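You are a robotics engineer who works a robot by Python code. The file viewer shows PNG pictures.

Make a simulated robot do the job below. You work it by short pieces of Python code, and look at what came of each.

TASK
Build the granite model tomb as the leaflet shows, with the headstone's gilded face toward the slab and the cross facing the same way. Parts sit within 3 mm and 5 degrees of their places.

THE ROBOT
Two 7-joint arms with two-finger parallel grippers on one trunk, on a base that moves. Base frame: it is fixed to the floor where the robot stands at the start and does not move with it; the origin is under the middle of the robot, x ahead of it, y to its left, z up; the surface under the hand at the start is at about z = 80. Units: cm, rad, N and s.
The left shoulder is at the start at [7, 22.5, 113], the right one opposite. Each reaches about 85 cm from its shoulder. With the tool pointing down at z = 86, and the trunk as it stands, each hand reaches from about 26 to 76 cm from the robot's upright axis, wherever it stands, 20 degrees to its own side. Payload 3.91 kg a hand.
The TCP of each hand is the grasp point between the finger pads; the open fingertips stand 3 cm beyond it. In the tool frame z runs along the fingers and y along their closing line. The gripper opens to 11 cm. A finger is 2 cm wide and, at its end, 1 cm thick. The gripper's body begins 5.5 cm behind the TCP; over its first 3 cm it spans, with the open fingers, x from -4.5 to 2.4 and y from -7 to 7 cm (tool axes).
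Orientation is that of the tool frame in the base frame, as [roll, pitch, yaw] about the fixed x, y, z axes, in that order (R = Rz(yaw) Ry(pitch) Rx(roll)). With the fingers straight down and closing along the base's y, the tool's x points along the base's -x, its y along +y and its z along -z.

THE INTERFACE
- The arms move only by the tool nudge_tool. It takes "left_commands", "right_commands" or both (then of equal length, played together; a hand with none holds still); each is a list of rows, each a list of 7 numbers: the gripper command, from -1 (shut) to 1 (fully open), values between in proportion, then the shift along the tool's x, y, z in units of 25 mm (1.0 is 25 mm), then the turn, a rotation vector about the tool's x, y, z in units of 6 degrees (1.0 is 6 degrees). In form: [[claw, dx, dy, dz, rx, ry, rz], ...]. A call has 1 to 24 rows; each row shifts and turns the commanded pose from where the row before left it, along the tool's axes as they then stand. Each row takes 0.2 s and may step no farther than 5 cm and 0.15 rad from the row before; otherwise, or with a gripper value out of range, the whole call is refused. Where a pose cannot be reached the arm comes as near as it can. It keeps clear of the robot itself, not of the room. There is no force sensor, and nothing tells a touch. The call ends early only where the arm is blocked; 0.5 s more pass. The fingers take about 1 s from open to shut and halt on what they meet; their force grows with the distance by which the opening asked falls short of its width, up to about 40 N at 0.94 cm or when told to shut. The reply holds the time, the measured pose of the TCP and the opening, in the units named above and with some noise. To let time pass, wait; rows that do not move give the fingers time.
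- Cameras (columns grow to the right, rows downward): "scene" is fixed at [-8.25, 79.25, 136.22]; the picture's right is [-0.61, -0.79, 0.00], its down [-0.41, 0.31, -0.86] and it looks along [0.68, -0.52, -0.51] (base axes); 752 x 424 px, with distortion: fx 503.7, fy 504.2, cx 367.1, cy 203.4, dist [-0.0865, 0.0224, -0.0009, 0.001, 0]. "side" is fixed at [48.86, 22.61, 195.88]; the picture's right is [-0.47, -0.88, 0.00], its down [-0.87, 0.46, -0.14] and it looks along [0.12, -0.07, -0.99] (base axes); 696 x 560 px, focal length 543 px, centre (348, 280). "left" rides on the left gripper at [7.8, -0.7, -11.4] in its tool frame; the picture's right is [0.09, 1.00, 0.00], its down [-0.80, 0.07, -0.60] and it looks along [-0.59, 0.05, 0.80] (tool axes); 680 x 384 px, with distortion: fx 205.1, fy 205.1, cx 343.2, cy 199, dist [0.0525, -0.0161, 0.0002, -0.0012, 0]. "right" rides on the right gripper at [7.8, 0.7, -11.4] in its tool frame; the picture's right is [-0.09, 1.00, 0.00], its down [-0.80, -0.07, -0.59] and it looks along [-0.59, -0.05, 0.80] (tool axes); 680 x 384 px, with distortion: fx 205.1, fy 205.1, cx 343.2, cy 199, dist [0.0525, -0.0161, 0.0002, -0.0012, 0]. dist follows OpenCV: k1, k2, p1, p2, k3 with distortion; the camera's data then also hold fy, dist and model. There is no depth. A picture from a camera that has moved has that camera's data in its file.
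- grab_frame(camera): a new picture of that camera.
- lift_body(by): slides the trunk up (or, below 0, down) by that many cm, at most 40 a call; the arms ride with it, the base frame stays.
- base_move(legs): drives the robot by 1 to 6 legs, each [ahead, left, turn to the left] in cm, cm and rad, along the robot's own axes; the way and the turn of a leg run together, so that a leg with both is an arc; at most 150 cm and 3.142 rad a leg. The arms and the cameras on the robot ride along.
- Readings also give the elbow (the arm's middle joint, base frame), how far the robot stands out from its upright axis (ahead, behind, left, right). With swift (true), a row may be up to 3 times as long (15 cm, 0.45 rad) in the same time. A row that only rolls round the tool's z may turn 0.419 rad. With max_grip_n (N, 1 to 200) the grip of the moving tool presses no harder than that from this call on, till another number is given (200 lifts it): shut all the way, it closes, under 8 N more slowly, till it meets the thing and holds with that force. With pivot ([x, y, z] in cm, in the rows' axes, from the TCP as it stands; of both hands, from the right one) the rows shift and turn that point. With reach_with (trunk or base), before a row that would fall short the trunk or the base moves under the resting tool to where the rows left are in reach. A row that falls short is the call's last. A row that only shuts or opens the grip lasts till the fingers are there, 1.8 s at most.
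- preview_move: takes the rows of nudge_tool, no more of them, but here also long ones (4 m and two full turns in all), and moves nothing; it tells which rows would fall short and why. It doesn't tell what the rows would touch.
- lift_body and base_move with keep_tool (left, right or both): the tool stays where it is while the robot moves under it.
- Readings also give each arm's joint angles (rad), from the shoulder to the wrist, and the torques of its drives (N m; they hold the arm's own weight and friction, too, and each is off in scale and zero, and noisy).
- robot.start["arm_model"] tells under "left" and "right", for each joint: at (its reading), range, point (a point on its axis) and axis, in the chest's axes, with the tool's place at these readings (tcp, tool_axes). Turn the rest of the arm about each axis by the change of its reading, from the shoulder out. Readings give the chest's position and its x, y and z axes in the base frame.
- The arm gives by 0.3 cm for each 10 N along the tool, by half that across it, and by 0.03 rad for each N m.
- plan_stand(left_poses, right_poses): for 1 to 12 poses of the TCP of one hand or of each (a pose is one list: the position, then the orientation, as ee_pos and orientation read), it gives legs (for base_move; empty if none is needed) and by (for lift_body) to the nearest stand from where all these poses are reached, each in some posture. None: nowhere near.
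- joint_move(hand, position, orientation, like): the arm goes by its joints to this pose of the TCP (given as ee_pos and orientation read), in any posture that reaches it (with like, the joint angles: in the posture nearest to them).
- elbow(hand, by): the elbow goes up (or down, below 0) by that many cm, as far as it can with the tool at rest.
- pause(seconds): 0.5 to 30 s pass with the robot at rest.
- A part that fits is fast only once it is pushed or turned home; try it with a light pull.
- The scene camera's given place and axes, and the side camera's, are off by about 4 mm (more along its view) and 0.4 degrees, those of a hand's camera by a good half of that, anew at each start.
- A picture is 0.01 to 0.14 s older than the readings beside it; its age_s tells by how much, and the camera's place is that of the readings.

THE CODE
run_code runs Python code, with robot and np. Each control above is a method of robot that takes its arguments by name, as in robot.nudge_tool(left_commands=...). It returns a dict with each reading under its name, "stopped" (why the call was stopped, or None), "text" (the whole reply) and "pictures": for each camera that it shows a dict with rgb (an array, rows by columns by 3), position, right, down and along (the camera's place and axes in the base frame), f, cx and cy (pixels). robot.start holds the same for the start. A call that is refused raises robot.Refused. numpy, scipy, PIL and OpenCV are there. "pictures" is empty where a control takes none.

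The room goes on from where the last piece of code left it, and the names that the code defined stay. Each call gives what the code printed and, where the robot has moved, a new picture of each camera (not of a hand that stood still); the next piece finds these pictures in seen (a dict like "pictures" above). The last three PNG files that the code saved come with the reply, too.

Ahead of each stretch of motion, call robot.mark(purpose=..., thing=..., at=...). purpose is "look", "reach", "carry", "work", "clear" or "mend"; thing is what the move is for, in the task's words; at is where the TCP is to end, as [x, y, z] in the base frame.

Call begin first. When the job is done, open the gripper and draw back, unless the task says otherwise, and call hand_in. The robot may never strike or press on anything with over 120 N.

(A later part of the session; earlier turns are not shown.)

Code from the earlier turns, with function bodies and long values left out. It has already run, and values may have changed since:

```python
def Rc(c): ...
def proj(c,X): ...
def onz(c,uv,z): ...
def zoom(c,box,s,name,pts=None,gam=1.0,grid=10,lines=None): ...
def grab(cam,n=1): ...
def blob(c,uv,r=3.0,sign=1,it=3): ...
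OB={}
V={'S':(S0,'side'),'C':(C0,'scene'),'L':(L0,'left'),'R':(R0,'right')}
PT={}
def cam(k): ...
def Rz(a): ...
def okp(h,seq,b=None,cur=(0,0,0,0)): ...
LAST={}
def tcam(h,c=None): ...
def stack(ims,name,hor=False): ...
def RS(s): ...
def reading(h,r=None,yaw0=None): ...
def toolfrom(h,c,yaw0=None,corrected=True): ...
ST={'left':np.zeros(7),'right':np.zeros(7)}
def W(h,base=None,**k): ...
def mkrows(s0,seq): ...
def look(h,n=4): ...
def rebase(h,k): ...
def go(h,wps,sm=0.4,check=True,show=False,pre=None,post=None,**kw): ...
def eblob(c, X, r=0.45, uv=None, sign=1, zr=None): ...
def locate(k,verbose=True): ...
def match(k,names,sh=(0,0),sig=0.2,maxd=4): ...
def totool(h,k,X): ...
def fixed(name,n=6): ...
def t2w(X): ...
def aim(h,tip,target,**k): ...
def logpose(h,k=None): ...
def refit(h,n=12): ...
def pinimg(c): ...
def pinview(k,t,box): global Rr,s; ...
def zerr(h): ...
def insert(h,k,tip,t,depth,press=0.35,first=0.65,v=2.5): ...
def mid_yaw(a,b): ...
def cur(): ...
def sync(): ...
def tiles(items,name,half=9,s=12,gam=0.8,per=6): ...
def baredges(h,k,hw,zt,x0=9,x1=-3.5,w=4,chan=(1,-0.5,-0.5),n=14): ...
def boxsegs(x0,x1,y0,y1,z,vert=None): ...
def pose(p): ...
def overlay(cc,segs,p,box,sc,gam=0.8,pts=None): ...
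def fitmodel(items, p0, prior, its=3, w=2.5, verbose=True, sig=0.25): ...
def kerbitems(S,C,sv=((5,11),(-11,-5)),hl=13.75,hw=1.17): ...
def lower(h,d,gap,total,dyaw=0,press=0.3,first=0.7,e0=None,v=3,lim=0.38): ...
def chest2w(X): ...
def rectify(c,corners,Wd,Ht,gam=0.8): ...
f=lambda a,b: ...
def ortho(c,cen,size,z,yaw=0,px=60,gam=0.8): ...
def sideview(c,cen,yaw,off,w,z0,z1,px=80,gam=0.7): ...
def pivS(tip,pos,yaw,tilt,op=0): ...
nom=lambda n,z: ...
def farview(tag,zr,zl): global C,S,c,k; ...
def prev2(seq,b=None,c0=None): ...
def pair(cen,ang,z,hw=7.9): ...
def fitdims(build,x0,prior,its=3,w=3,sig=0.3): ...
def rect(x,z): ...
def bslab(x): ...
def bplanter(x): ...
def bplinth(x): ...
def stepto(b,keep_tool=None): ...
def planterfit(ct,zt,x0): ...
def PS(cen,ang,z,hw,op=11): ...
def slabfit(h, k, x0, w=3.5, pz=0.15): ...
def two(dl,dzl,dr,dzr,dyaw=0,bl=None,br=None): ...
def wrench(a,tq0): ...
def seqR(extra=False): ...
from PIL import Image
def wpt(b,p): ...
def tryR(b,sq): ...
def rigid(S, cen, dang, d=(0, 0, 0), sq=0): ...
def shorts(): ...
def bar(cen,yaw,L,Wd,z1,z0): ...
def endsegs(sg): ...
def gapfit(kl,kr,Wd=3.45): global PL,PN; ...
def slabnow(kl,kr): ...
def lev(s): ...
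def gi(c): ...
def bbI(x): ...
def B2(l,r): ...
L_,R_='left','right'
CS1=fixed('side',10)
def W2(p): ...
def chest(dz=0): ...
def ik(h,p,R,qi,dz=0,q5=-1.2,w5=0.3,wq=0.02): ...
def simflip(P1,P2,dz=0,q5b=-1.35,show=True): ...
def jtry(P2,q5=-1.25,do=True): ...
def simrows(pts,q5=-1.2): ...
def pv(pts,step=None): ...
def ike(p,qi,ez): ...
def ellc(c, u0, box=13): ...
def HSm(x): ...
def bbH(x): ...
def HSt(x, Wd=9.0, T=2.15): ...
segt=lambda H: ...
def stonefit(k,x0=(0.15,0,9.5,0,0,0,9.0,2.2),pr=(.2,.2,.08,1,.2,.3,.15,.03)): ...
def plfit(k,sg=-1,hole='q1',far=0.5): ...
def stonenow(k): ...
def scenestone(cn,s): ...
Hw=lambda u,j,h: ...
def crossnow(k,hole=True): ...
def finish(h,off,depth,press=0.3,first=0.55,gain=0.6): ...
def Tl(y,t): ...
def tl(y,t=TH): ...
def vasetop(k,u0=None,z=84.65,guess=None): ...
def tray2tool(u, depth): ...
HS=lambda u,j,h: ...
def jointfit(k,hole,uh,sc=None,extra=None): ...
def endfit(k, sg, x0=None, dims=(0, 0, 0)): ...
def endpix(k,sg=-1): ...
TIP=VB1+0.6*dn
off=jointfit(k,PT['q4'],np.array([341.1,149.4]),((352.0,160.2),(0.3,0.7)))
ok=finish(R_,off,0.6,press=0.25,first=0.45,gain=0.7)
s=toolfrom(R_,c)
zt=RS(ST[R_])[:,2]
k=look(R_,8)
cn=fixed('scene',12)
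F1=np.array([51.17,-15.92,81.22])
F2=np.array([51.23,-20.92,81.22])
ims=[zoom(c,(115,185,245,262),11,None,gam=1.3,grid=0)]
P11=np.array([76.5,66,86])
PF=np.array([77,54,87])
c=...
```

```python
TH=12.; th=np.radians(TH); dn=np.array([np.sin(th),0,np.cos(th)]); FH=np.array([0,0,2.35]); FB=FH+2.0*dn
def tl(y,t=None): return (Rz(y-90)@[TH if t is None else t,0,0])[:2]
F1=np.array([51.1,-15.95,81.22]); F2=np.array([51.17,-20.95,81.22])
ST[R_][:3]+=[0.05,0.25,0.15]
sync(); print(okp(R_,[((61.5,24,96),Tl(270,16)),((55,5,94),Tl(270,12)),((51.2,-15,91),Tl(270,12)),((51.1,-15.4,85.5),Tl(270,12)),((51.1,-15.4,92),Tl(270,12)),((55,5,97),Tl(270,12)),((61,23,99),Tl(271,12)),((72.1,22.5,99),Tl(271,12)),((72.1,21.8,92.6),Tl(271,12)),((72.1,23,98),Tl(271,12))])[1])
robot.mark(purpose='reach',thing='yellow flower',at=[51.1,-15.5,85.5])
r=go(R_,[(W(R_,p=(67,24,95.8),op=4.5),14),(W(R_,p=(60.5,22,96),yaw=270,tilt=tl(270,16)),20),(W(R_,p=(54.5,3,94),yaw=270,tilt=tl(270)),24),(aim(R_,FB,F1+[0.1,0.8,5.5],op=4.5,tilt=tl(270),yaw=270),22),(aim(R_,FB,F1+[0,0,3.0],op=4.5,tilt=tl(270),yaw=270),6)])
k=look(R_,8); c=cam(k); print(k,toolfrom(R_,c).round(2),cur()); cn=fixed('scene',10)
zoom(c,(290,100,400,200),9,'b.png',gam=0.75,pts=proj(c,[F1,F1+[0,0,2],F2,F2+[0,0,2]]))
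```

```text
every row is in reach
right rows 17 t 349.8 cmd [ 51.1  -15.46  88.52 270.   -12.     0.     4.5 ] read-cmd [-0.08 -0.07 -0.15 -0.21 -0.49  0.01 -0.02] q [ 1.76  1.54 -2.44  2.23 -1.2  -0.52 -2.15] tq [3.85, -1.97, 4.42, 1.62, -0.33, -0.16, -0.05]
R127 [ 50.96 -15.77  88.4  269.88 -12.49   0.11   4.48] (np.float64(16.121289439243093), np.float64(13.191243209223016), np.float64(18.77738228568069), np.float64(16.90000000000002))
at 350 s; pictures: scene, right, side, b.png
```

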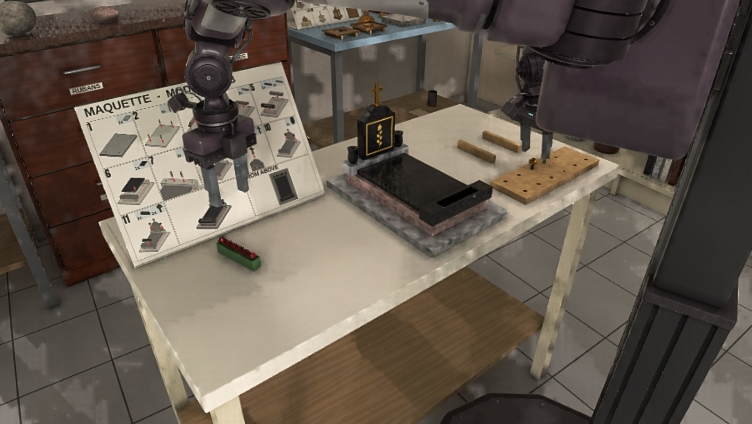

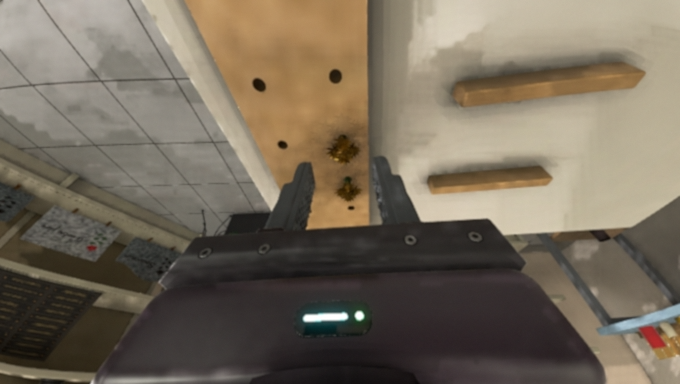

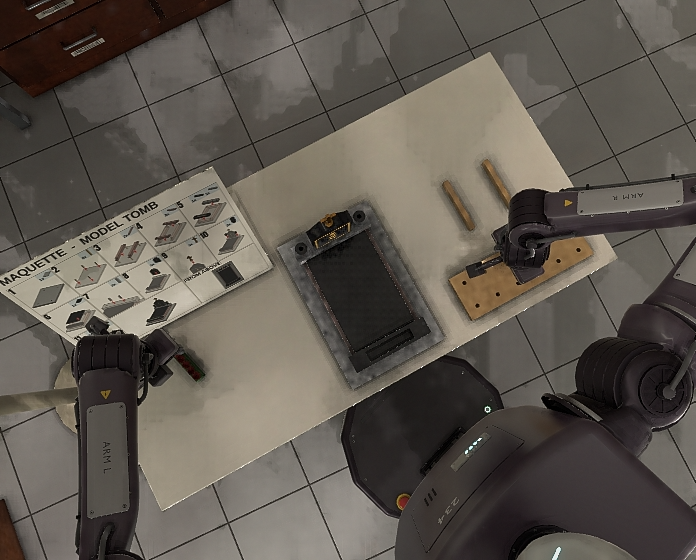

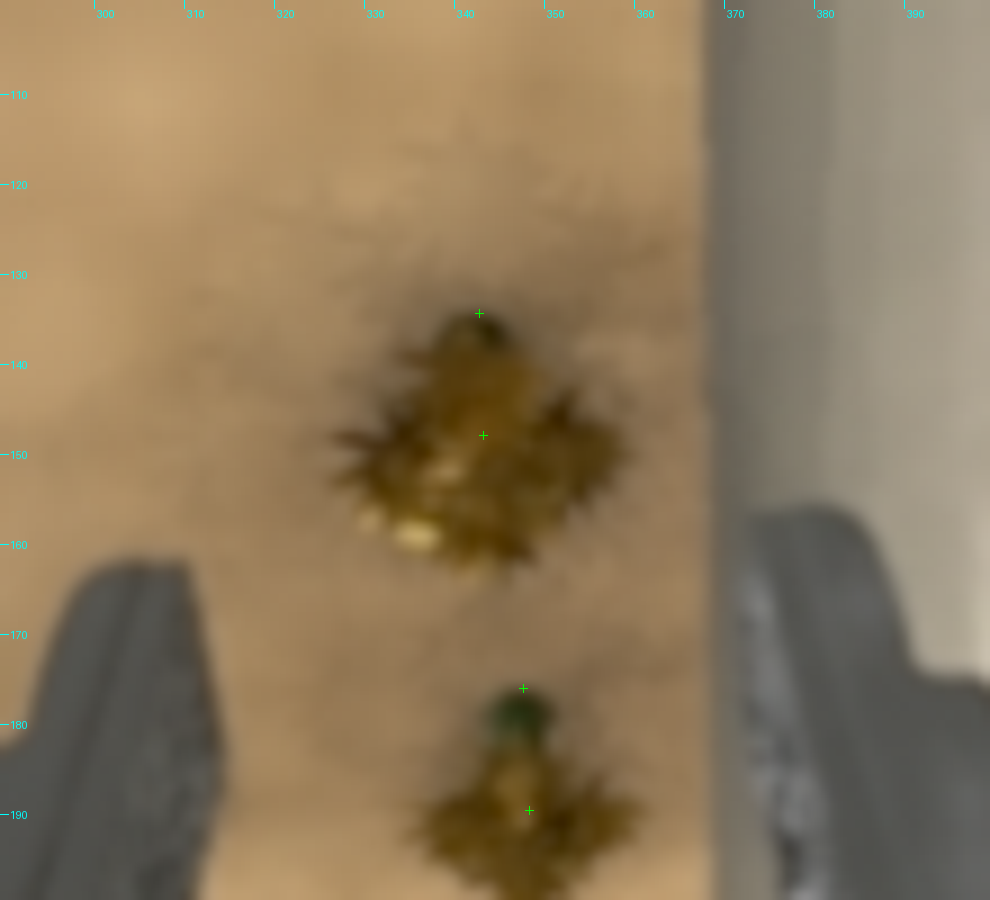

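```python
# tray holes seen from several located views
for n,g in(('tv1',(51.05,-5.9)),('tv2',(51.1,-10.9)),('tc',(51.25,-25.9))):
    Xs=[]
    for kk in('R117','R118','R119','R120','R104','R112'):
        cc=cam(kk); u=proj(cc,np.r_[g,81.23])[0]
        if (n=='tv1' and kk!='R120') or (n=='tc' and kk=='R112') or (kk=='R104' and n!='tc'): continue
        ub=eblob(cc,np.r_[g,81.23])
        if ub is not None and np.linalg.norm(ub-u)<6: Xs.append(onz(cc,np.array([ub]),81.23)[0])
    print(n,np.round(Xs,2).tolist()); 
    cs=CS1 if False else fixed('side',4)
PT['tv2']=np.array([51.1,-10.93,81.23]); OB['tv2']={}
match(k,['th2','th3','tv2'],sh=(0,3),maxd=6); locate(k); c=cam(k); s=toolfrom(R_,c)
Xf=onz(c,np.array([[342.3,138.0],[347.3,179.0]]),81.22); print(Xf)
d=Xf[0]-(s[:3]+RS(s)@FB); print(d)
ST[R_][4]-=0.3
b=ST[R_].copy(); d[:2]*=0.75
assert np.abs(d[:2]).max()<0.7
r=go(R_,[(W(R_,b,d=d*[1,1,0.4],op=4.3,tilt=tl(270)),4),(W(R_,b,d=d,op=3.8,tilt=tl(270)),4)])
k=look(R_,6); ct=tcam(R_,V[k][0]); match(k,['th2','th3','tv2'],sh=(0,3),maxd=6); locate(k); print(totool(R_,k,Xf[0]),FB)
zoom(ct,(300,130,385,220),10,'a.png',gam=0.75,pts=proj(ct,[FB,FH]))
```

```text
tv1 [[50.77, -6.14, 81.23]]
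tv2 [[51.16, -10.95, 81.23], [51.11, -10.94, 81.23], [51.16, -10.97, 81.23], [50.84, -11.16, 81.23], [51.13, -10.77, 81.23]]
tc [[51.35, -25.93, 81.23], [51.37, -25.9, 81.23], [51.35, -25.94, 81.23], [51.04, -26.21, 81.23], [51.45, -25.9, 81.23]]
R127 corr [ 0.02  0.05 -0.01] [ 0.09 -0.4  -0.1 ] res {'th2': (0.0, -0.4), 'th3': (0.5, 0.4), 'tv2': (-0.3, 0.0)} 
  tool [ 51.09 -15.44  88.16 269.92 -12.48   0.08   4.48]
[[ 51.17  -15.829  81.22 ]
 [ 51.243 -20.828  81.22 ]]
[ 0.082  0.137 -2.647]
right rows 6 t 351.4 cmd [ 51.16 -15.36  85.87 270.   -12.     0.     3.8 ] read-cmd [-0.08 -0.12  0.16 -0.15  0.14 -0.06 -0.01] q [ 1.63  1.5  -2.39  2.18 -1.09 -0.53 -2.19] tq [5.19, 0.13, 4.32, 1.98, -0.33, -0.25, -0.01]
R128 corr [ 0.    0.03 -0.02] [-0.1  -0.25 -0.04] res {'th2': (0.0, -0.3), 'th3': (0.4, 0.3), 'tv2': (-0.3, 0.0)} 
  tool [ 51.15 -15.38  85.72 269.9  -11.73   0.01   3.79]
[0.475 0.021 4.494] [0.416 0.    4.306]
at 351 s; pictures: scene, right, side, a.png
```

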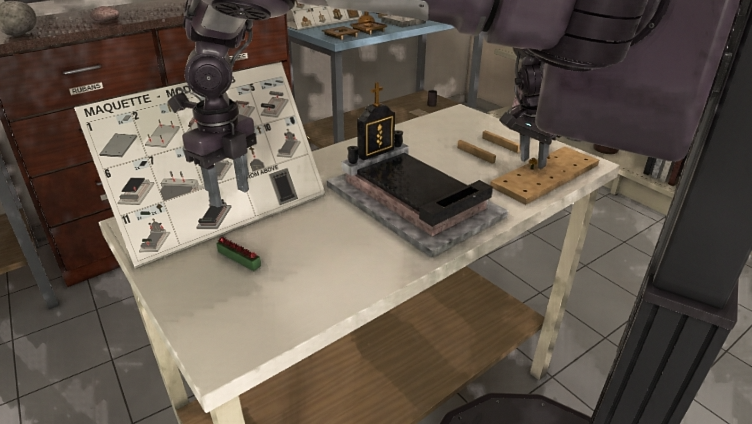

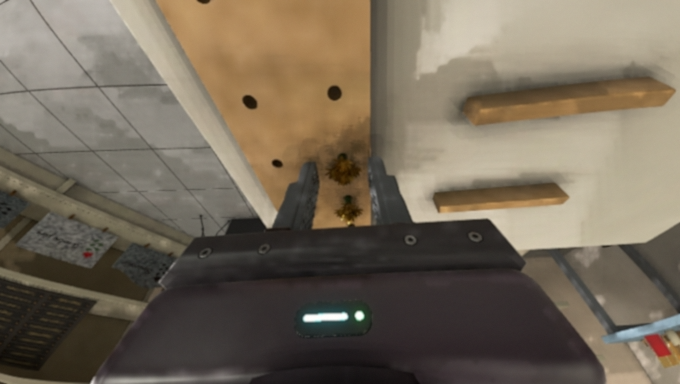

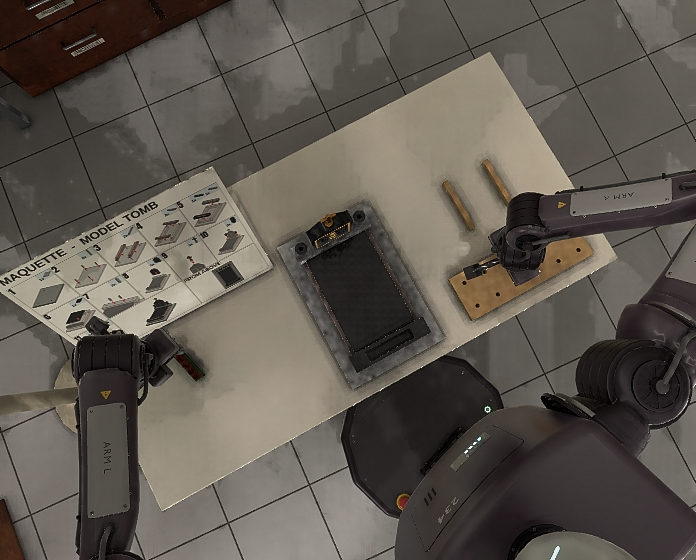

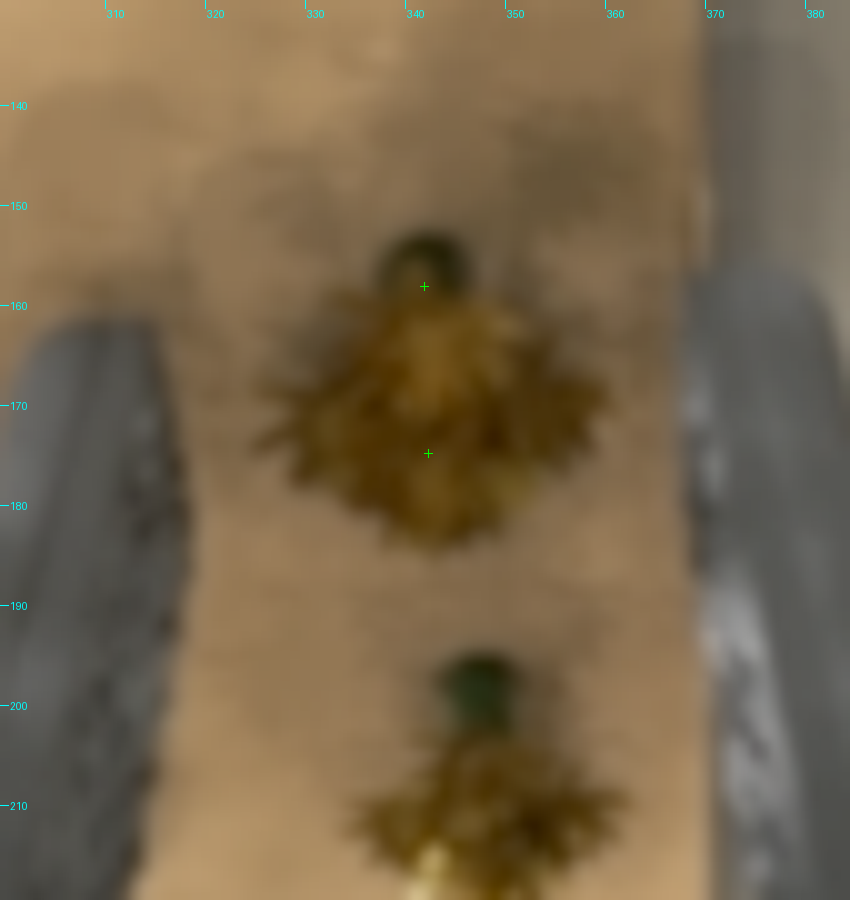

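```python
r=go(R_,[(W(R_,d=(0,0,-0.35),op=3.0),2)],sm=0.2,post=0,max_grip_n=14); print(r['right_opening'])
kg=look(R_,8); ctg=tcam(R_,V[kg][0]); match(kg,['th2','th3','tv2'],sh=(0,3),maxd=6); locate(kg); sg=toolfrom(R_,cam(kg)); print(totool(R_,kg,Xf[0]),reading(R_))
zoom(ctg,(310,135,375,200),13,'a.png',gam=0.75,grid=5,pts=proj(ctg,[FB,FH]))
```

```text
right rows 3 t 352.9 cmd [ 51.16 -15.36  85.52 270.   -12.     0.     0.  ] read-cmd [-0.04 -0.    0.03 -0.28 -0.03  0.09  2.86] q [ 1.62  1.48 -2.39  2.17 -1.07 -0.53 -2.18] tq [5.41, -0.21, 4.72, 1.27, -0.34, -0.2, -0.06]
2.86
R129 corr [ 0.    0.04 -0.03] [-0.01 -0.34 -0.06] res {'th2': (0.0, -0.3), 'th3': (0.4, 0.4), 'tv2': (-0.3, -0.0)} 
  tool [ 51.14 -15.31  85.35 269.9  -11.88   0.11   2.86]
[0.339 0.037 4.154] [ 51.12  -15.36   85.55  269.722 -12.032   0.092   2.86 ]
at 353 s; pictures: scene, right, side, a.png
```

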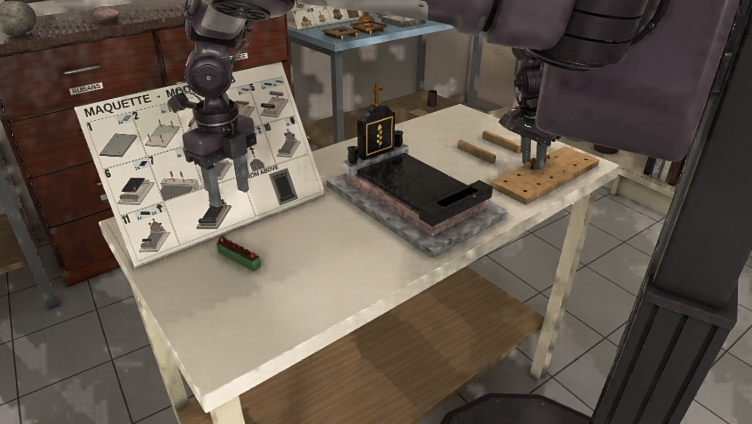

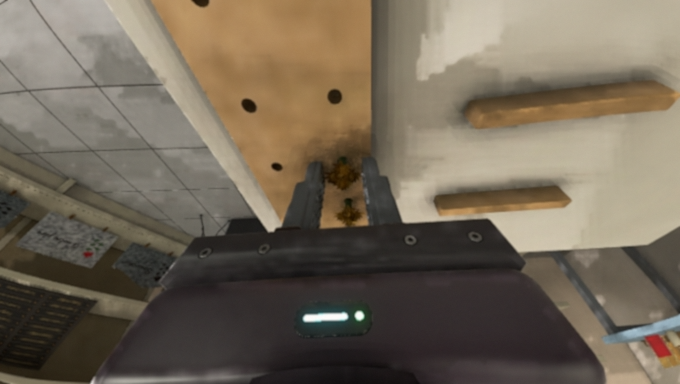

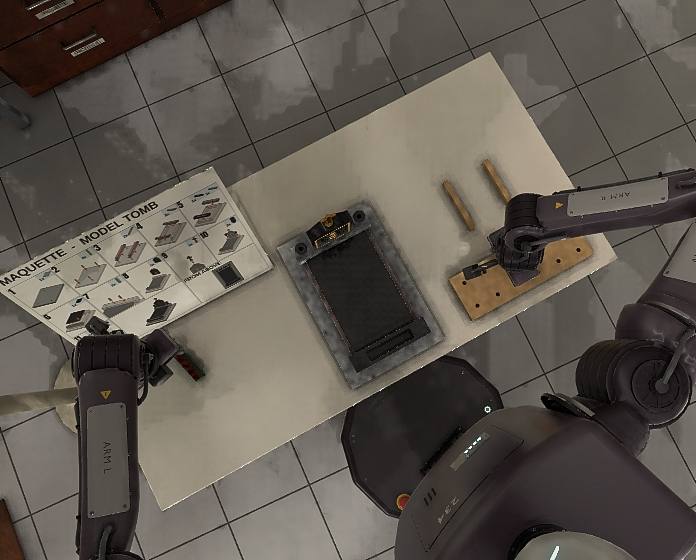

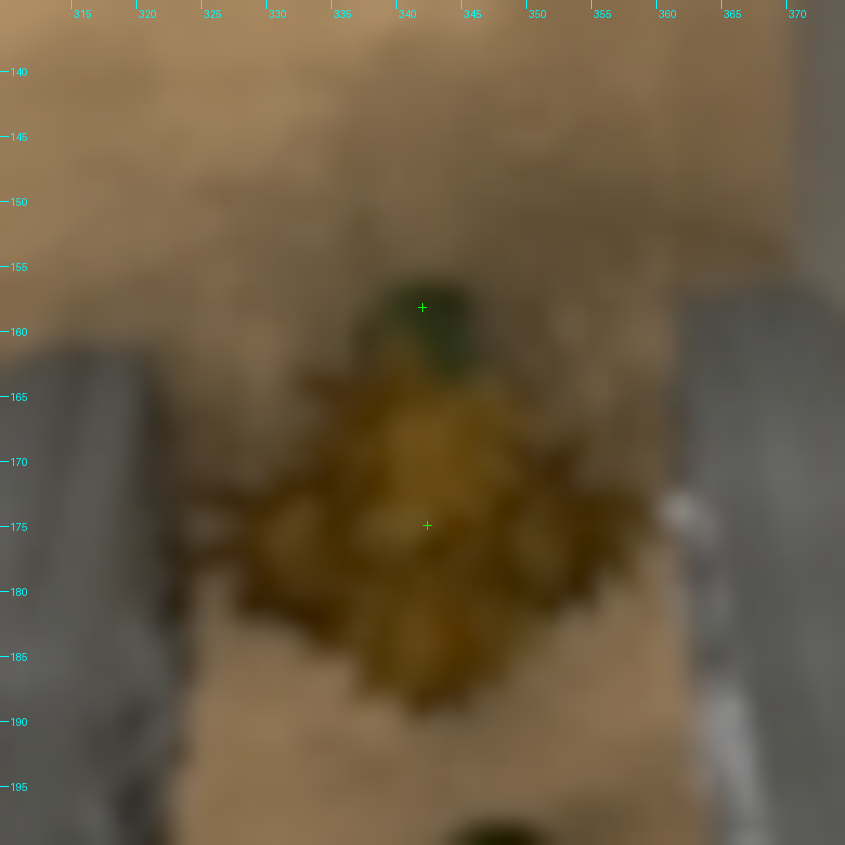

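```python
robot.mark(purpose='carry',thing='yellow flower',at=[72.12,21.8,92.8])
r=go(R_,[(W(R_,d=(0,0,1.8)),3),(W(R_,d=(0,0,3.5)),7)])
k=look(R_,8); ct=tcam(R_,V[k][0]); print(k,r['right_opening']); cn=fixed('scene',12); match(k,['th2','th3','tv2'],sh=(0,3),maxd=6); locate(k); s=toolfrom(R_,cam(k)); Rr=RS(s)
FB1=np.array([0.34,0.0,4.2])
stack([zoom(ct,(310,120,375,200),11,None,gam=0.75,grid=5,pts=proj(ct,[FB1,FB1+1.2*dn])),zoom(cn,(518,135,550,175),22,None,gam=0.7,grid=2,pts=proj(cn,[t2w(FB1),t2w(FB1+1.2*dn)]))],'a.png',hor=True)
```

```text
right rows 7 t 354.6 cmd [ 51.16 -15.36  89.02 270.   -12.     0.     0.  ] read-cmd [ 0.02 -0.08  0.06 -0.28  0.03  0.09  2.86] q [ 1.62  1.58 -2.24  2.25 -1.24 -0.5  -2.15] tq [4.23, -0.52, 4.71, 0.92, -0.28, -0.26, 0.02]
R130 2.86
R130 corr [ 0.01  0.04 -0.02] [-0.02 -0.3  -0.05] res {'th2': (0.0, -0.4), 'th3': (0.5, 0.3), 'tv2': (-0.4, 0.0)} 
  tool [ 51.24 -15.33  88.8  269.87 -11.93   0.11   2.86]
at 355 s; pictures: scene, right, side, a.png
```

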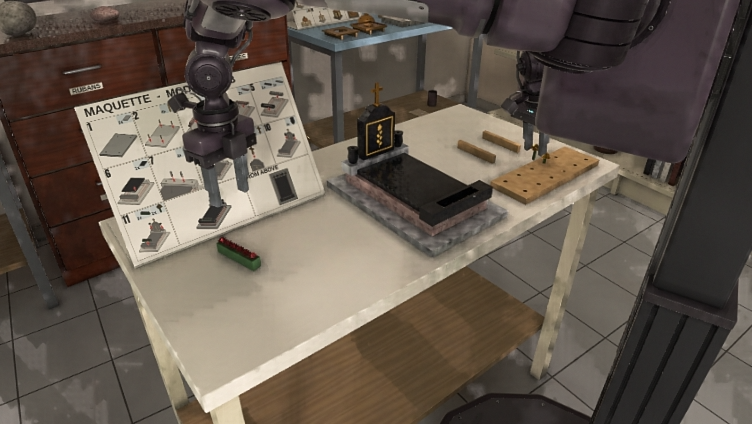

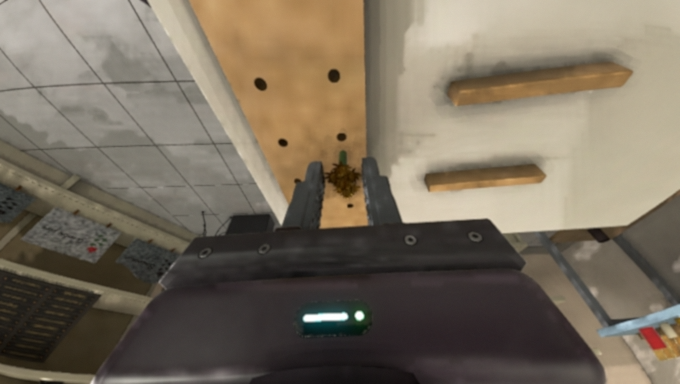

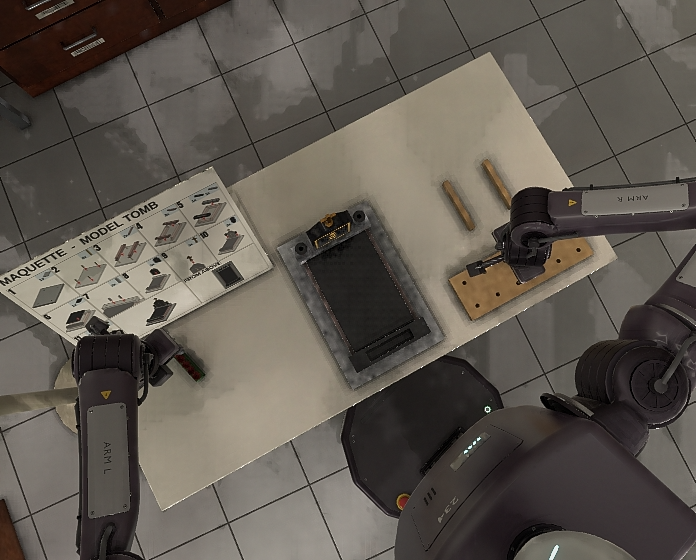

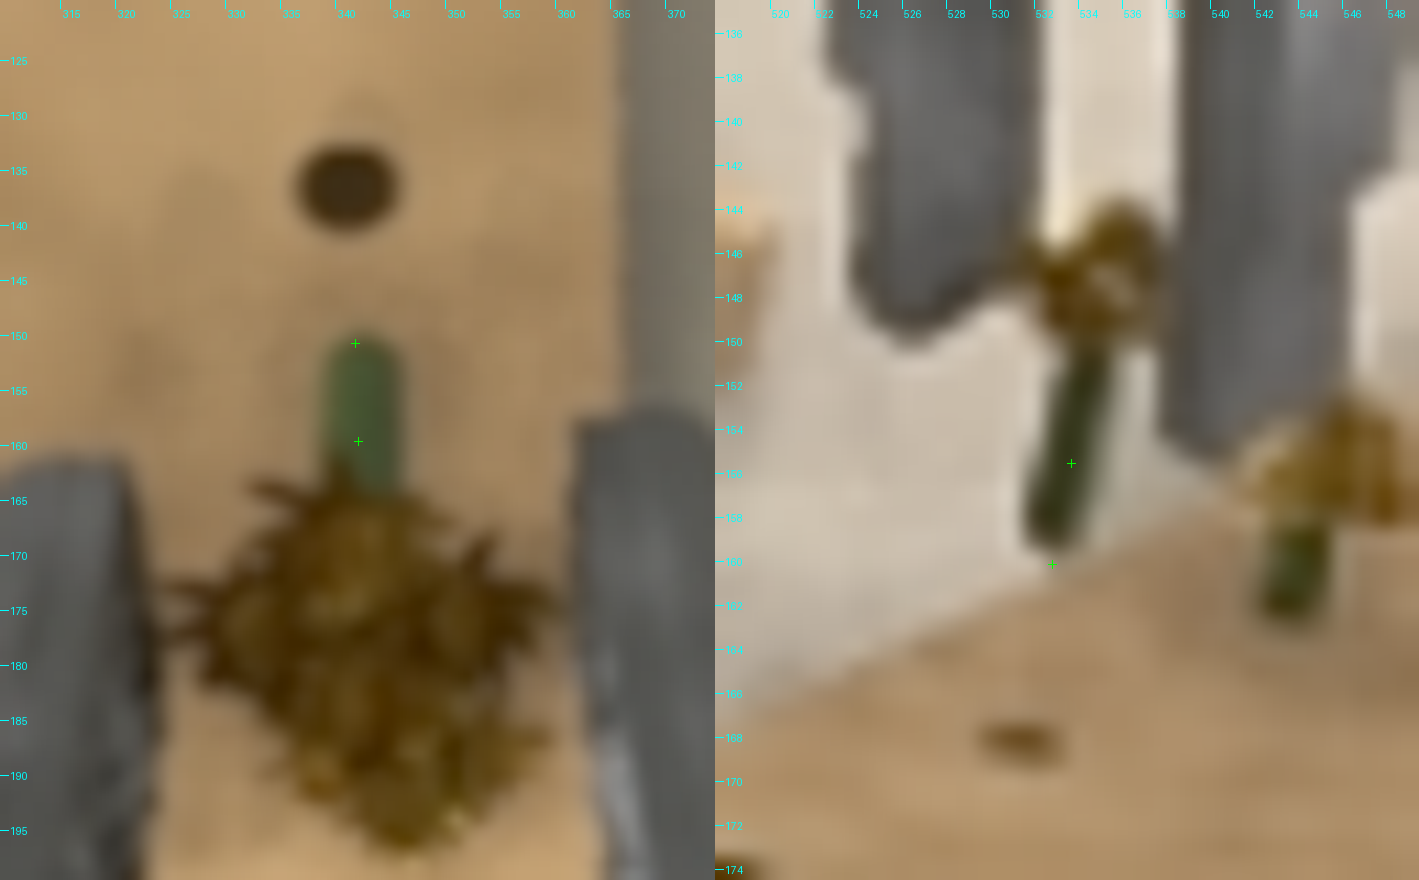

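```python
TIP=tray2tool(np.array([342.4,152.4]),FB1@dn+1.0); print(TIP,FB1+dn)
cs=fixed('side',12)
for n,q_ in(('l4','q4'),('l1','q1')):
    u=blob(cs,proj(cs,nom(q_,89.72))[0],r=3); PT[n]=onz(cs,np.array([u]),89.72)[0]; print(n,PT[n],PT[q_])
L4=nom('q4',89.72); L1=nom('q1',89.72); yw=270.9
r=go(R_,[(W(R_,p=(53.5,-8,89.8)),16)],sm=0.3)
q=np.array(LAST['right_joint angles']); assert q[0]>1.2 and q[1]<1.45
r=go(R_,[(W(R_,p=(56,5,96)),22),(W(R_,p=(61.5,22.5,99),yaw=yw,tilt=tl(yw)),22),(aim(R_,TIP,L4+[-0.7,0.8,3.6],yaw=yw,tilt=tl(yw)),16),(aim(R_,TIP,L4+[-0.1,-0.05,1.6],yaw=yw,tilt=tl(yw)),4)])
k=look(R_,8); c=cam(k); s=toolfrom(R_,c); Rr=RS(s); print(k,s.round(2),(t2w(TIP)-L4).round(2),cur()); cn=fixed('scene',12)
stack([zoom(c,(305,100,380,195),9,None,gam=0.6,grid=5,pts=proj(c,[L4,t2w(TIP)])),zoom(cn,(338,120,368,156),23,None,gam=0.7,grid=2,pts=proj(cn,[L4,t2w(TIP)]))],'a.png',hor=True)
```

```text
[0.517 0.041 5.185] [0.548 0.    5.178]
l4 [72.01  21.508 89.72 ] [72.124 21.333 86.29 ]
l1 [72.473  8.218 89.72 ] [72.327  8.154 86.29 ]
right rows 4 t 355.8 cmd [ 53.5  -8.   89.8 270.  -12.    0.    0. ] read-cmd [-0.15 -0.08 -0.07 -0.28 -0.03  0.09  2.86] q [ 1.57  1.21 -2.17  2.21 -1.28 -0.41 -1.82] tq [7.96, 0.18, 4.99, 1.65, -0.37, -0.09, 0.02]
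right rows 16 t 359.9 cmd [ 71.97  21.85  96.5  270.9  -12.    -0.19   0.  ] read-cmd [-0.14  0.07 -0.02 -0.09  0.14  0.05  2.86] q [ 1.77  0.04 -2.27  1.14 -1.22  0.42 -1.75] tq [18.1, 1.31, 4.83, -4.29, -0.28, -0.24, 0.05]
R131 [ 72.03  21.74  96.49 270.85 -11.8    0.04   2.86] [-0.07 -0.14  1.59] (np.float64(16.29127725046286), np.float64(13.481279065482623), np.float64(18.771957617092244), np.float64(17.230000000000004))
at 360 s; pictures: scene, right, side, a.png
```

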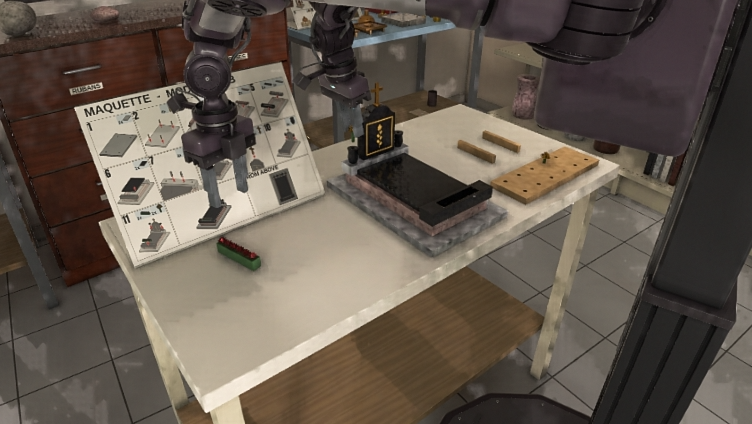

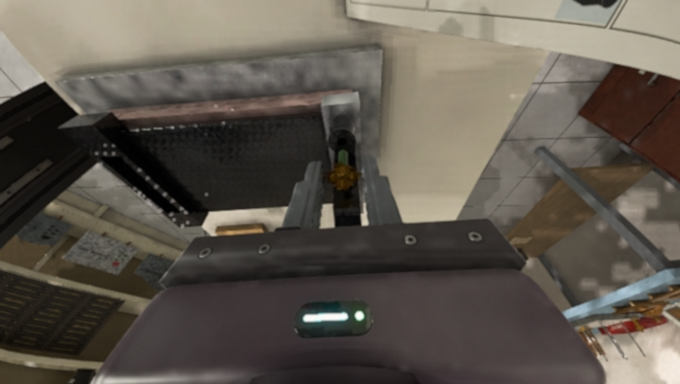

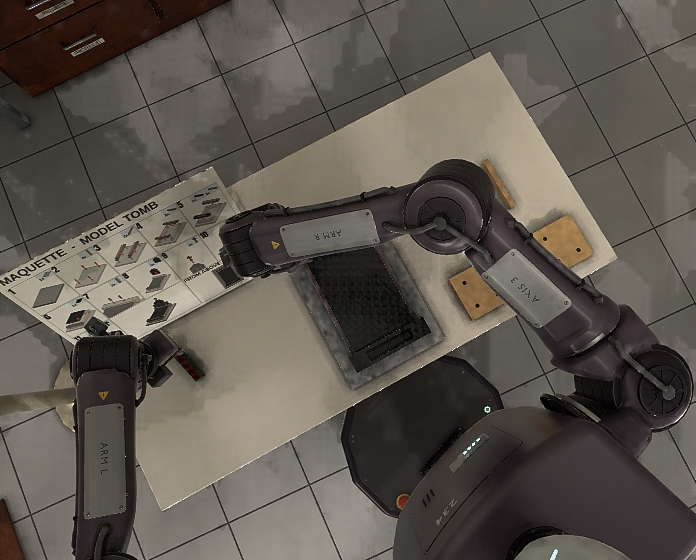

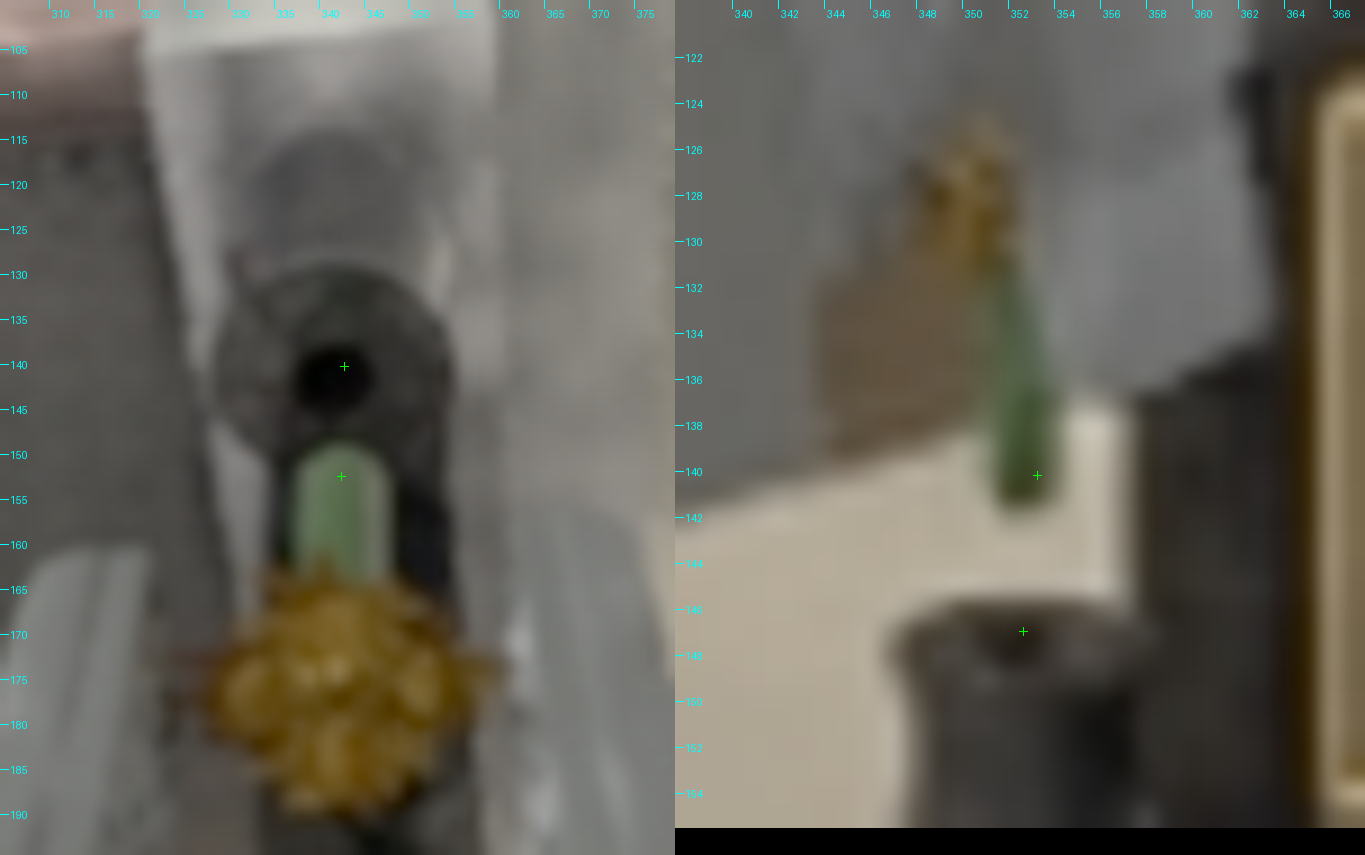

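```python
uh=blob(c,(341.5,141.7),r=5.5); print(uh)
off=jointfit(k,L4,uh,((352.85,140.4),(0.35,0.7)))
b=ST[R_].copy(); dx=-off[:2]*0.7
r=go(R_,[(W(R_,b,d=(dx[0],dx[1],-0.6)),2),(W(R_,b,d=(dx[0],dx[1],-off[2]+0.35)),2)],sm=0.2)
k=look(R_,8); cn=fixed('scene',12); c=cam(k); s=toolfrom(R_,c); Rr=RS(s); print((t2w(TIP)-L4).round(2))
stack([zoom(c,(315,120,370,175),14,None,gam=0.6,grid=5,pts=proj(c,[L4,t2w(TIP)])),zoom(cn,(343,134,363,154),38,None,gam=0.8,grid=2)],'a.png',hor=True)
```

```text
[341.501 141.818]
R131 off [ 0.05 -0.07  1.48] res [ 0.3 -0.4  0.3  0.2  0.1  0.6 -0.7  0.1 -0.8 -1.3  0.2]
right rows 4 t 361.0 cmd [ 71.94  21.9   95.36 270.9  -12.    -0.19   0.  ] read-cmd [-0.1  -0.23  0.12 -0.09  0.14  0.05  2.86] q [ 1.75  0.04 -2.28  1.13 -1.21  0.41 -1.75] tq [18.19, 0.95, 4.67, -4.55, -0.28, -0.23, -0.05]
[-0.12 -0.14  0.48]
at 361 s; pictures: scene, right, side, a.png
```

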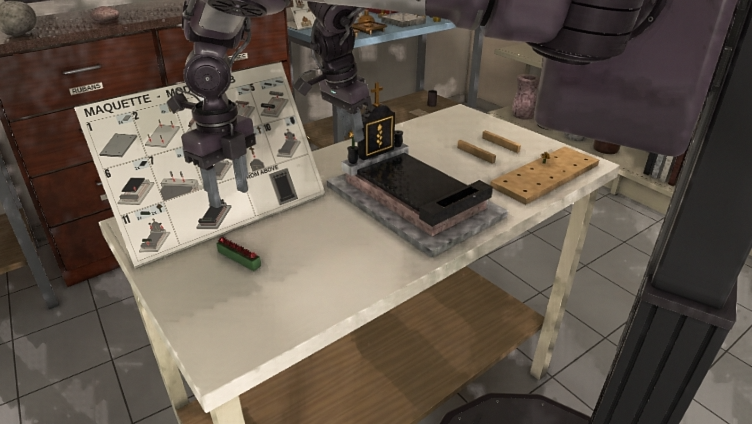

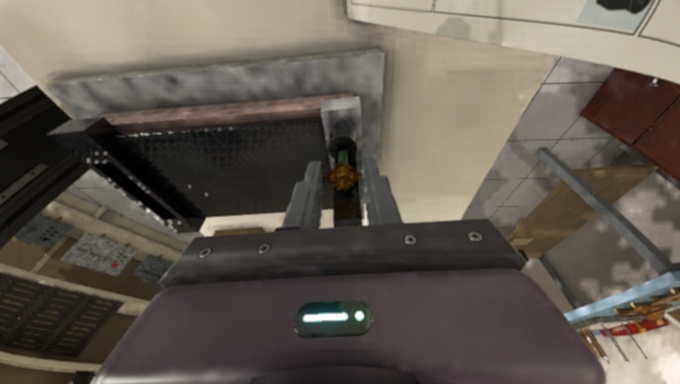

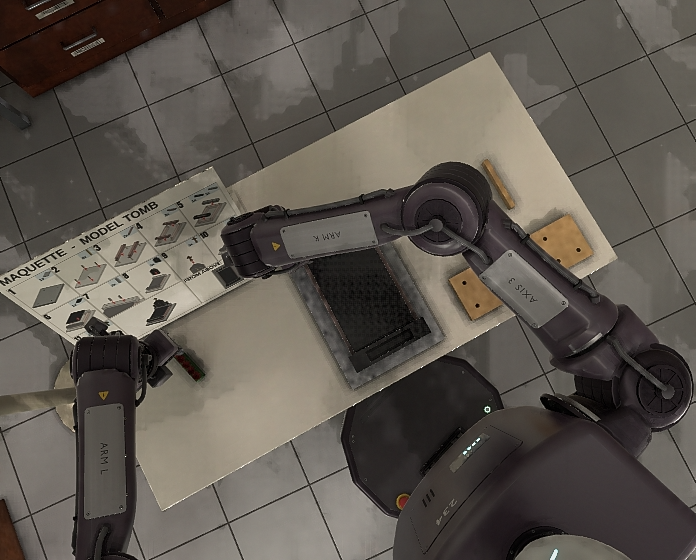

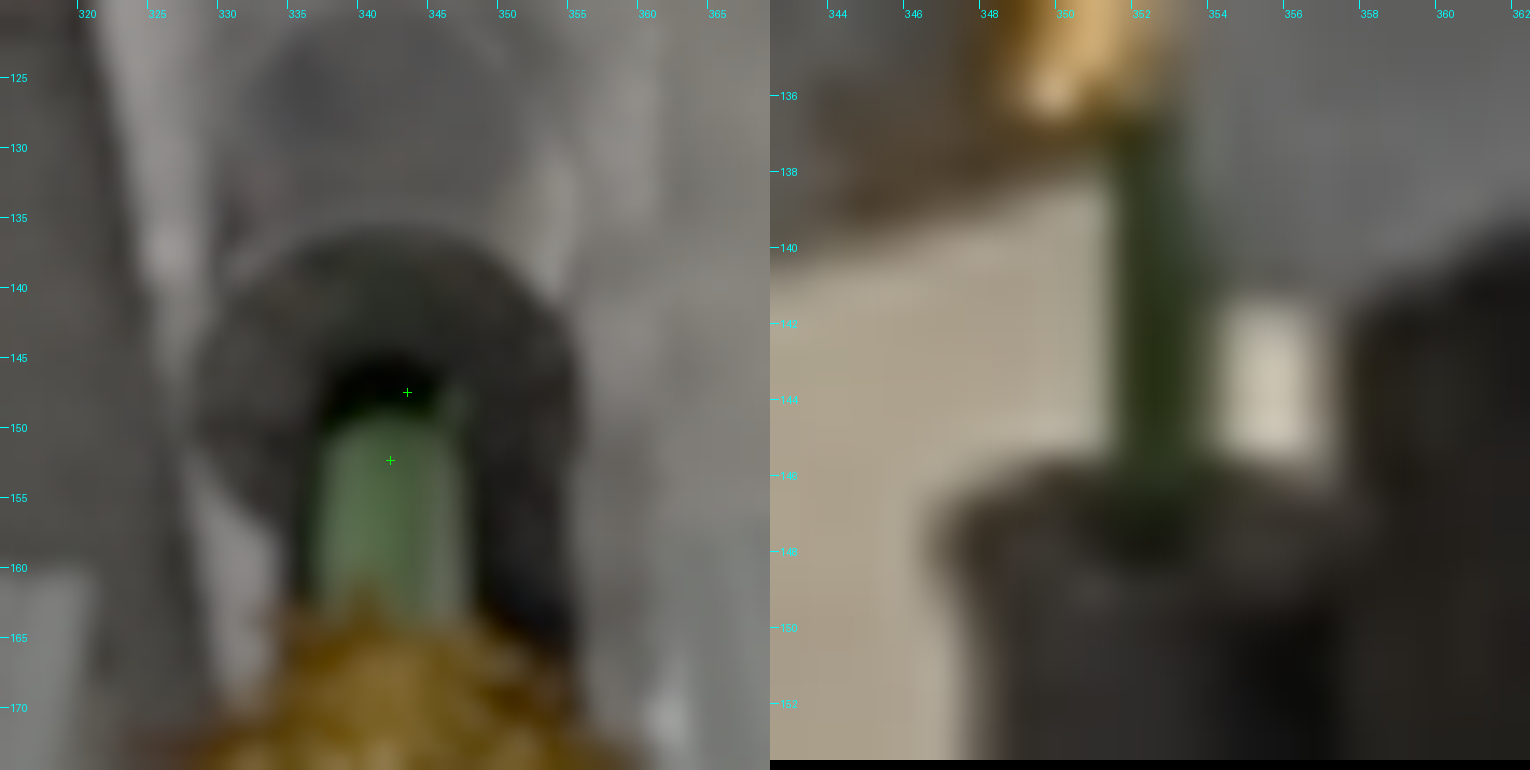

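```python
off=jointfit(k,L4,np.array([342.1,149.0]),((352.95,145.7),(0.35,0.8)))
def flowerin(off,gain=0.8):
    b=ST[R_].copy(); e0=(zerr(R_)+zerr(R_))/2; dx=-off[:2]*gain; tq=np.array(LAST['right_joint torques'])
    go(R_,[(W(R_,b,d=(dx[0],dx[1],-max(off[2],0)*0.5)),1),(W(R_,b,d=(dx[0],dx[1],-off[2]-0.5)),1.5)],sm=0.2)
    e=zerr(R_)-e0; print('entry',e.round(2)); return b,e0,dx,e
b,e0,dx,e=flowerin(off)
if e[2]<0.3:
    go(R_,[(W(R_,b,d=(dx[0],dx[1],-off[2]-1.6)),2.5)],sm=0.2); e=zerr(R_)-e0; print('1.6',e.round(2))
k=look(R_,8); cn=fixed('scene',12); c=cam(k); s=toolfrom(R_,c); Rr=RS(s); print((t2w(TIP)-L4).round(2))
stack([zoom(c,(315,120,370,195),11,None,gam=0.6,grid=5),zoom(cn,(340,128,368,166),22,None,gam=0.8,grid=2)],'a.png',hor=True)
```

```text
R132 off [ 0.01 -0.06  0.41] res [ 0.3 -0.4  0.2  0.2  0.1  0.7 -0.6 -0.1 -1.4 -1.1 -0.7]
right rows 5 t 362.3 cmd [ 71.93  21.95  94.45 270.9  -12.    -0.19   0.  ] read-cmd [-0.14 -0.09 -0.15 -0.2   0.14  0.08  2.86] q [ 1.72  0.03 -2.28  1.12 -1.19  0.4  -1.75] tq [18.07, 0.49, 4.48, -4.28, -0.26, -0.26, -0.01]
entry [-0.08  0.02 -0.2 ]
right rows 4 t 363.6 cmd [ 71.93  21.95  93.35 270.9  -12.    -0.19   0.  ] read-cmd [ 0.01 -0.06 -0.08 -0.04  0.37  0.1   2.86] q [ 1.7   0.02 -2.29  1.1  -1.18  0.4  -1.75] tq [18.69, 0.76, 4.58, -3.98, -0.43, -0.18, 0.05]
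1.6 [ 0.04  0.02 -0.17]
[-0.16 -0.23 -1.67]
at 364 s; pictures: scene, right, side, a.png
```

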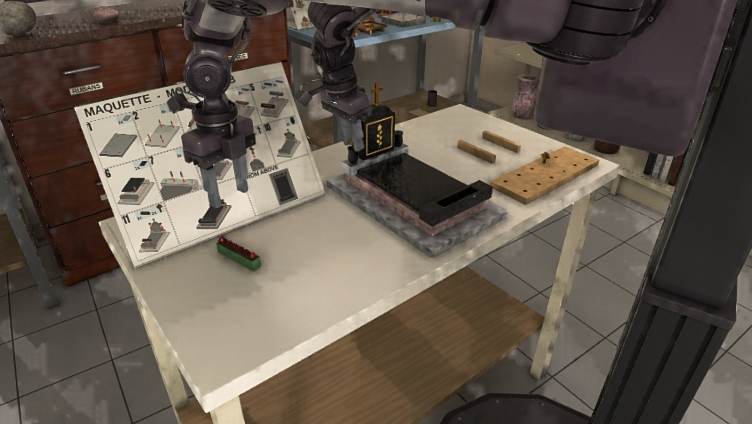

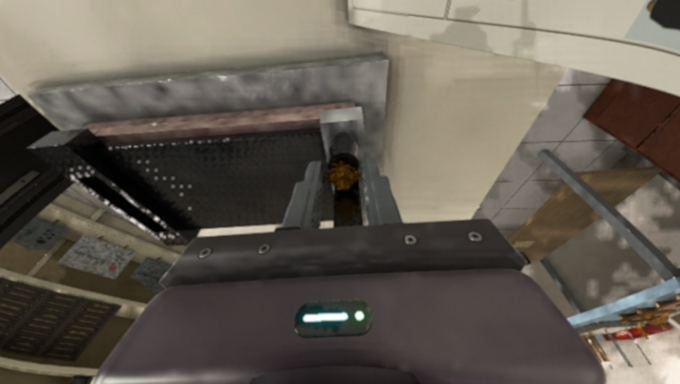

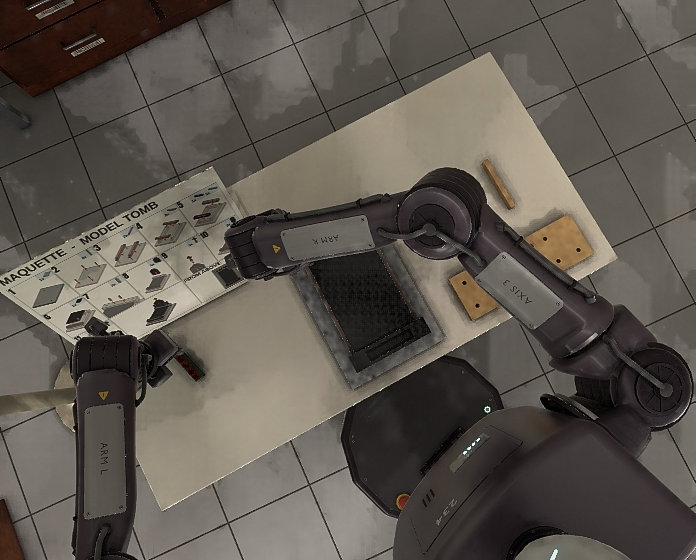

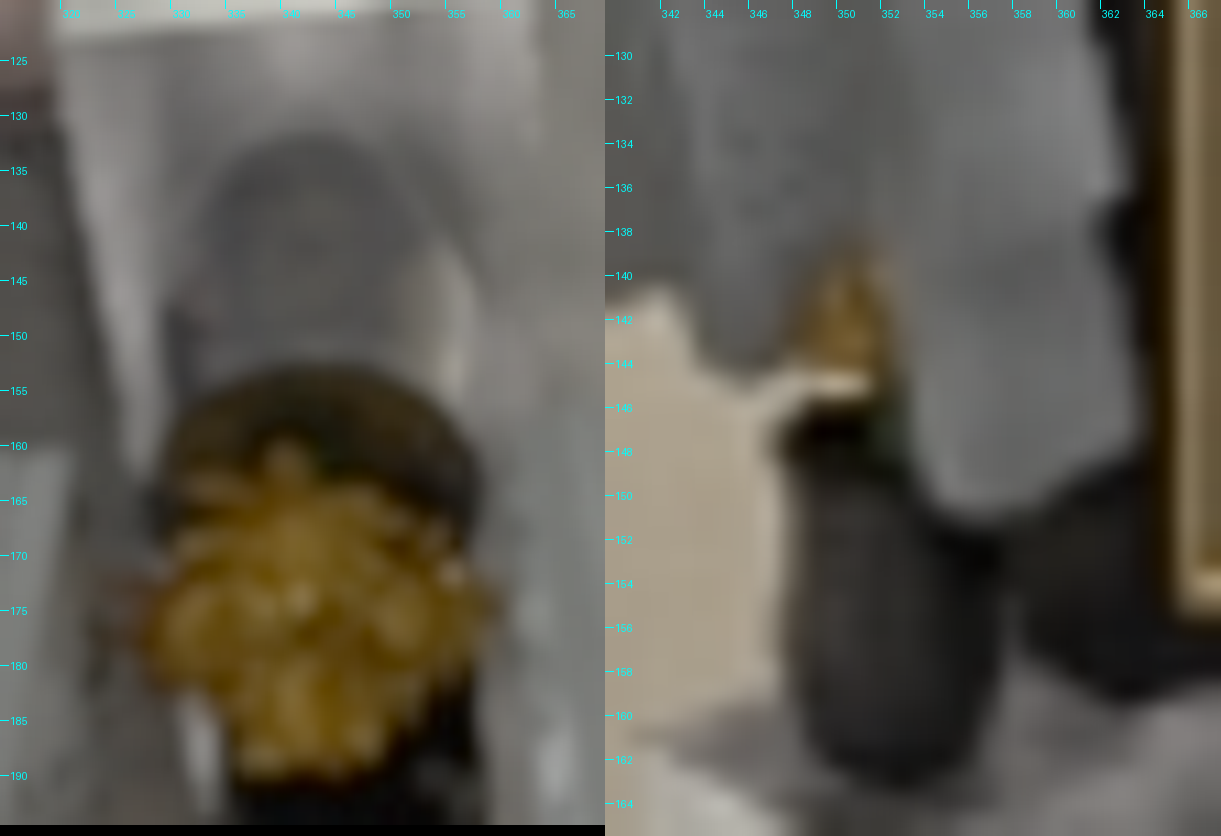

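```python
r=go(R_,[(W(R_,d=(0,0,-0.65)),2.5)],sm=0.2); e=(zerr(R_)+zerr(R_))/2-e0; print(e.round(2))
k=look(R_,8); cn=fixed('scene',12); c=cam(k); s=toolfrom(R_,c); Rr=RS(s); print((t2w(TIP)-L4).round(2))
stack([zoom(c,(315,120,370,195),11,None,gam=0.6,grid=5),zoom(cn,(340,128,368,166),22,None,gam=0.8,grid=2)],'a.png',hor=True)
```

```text
right rows 3 t 364.4 cmd [ 71.93  21.95  92.7  270.9  -12.    -0.19   0.  ] read-cmd [-0.16  0.05  0.52 -0.2   0.14  0.08  2.86] q [ 1.69  0.01 -2.3   1.08 -1.18  0.4  -1.75] tq [13.62, 0.04, 3.33, -3.68, 0.31, -0.13, -0.04]
[-0.12  0.1   0.38]
[-0.3  -0.19 -1.84]
at 364 s; pictures: scene, side, a.png
```

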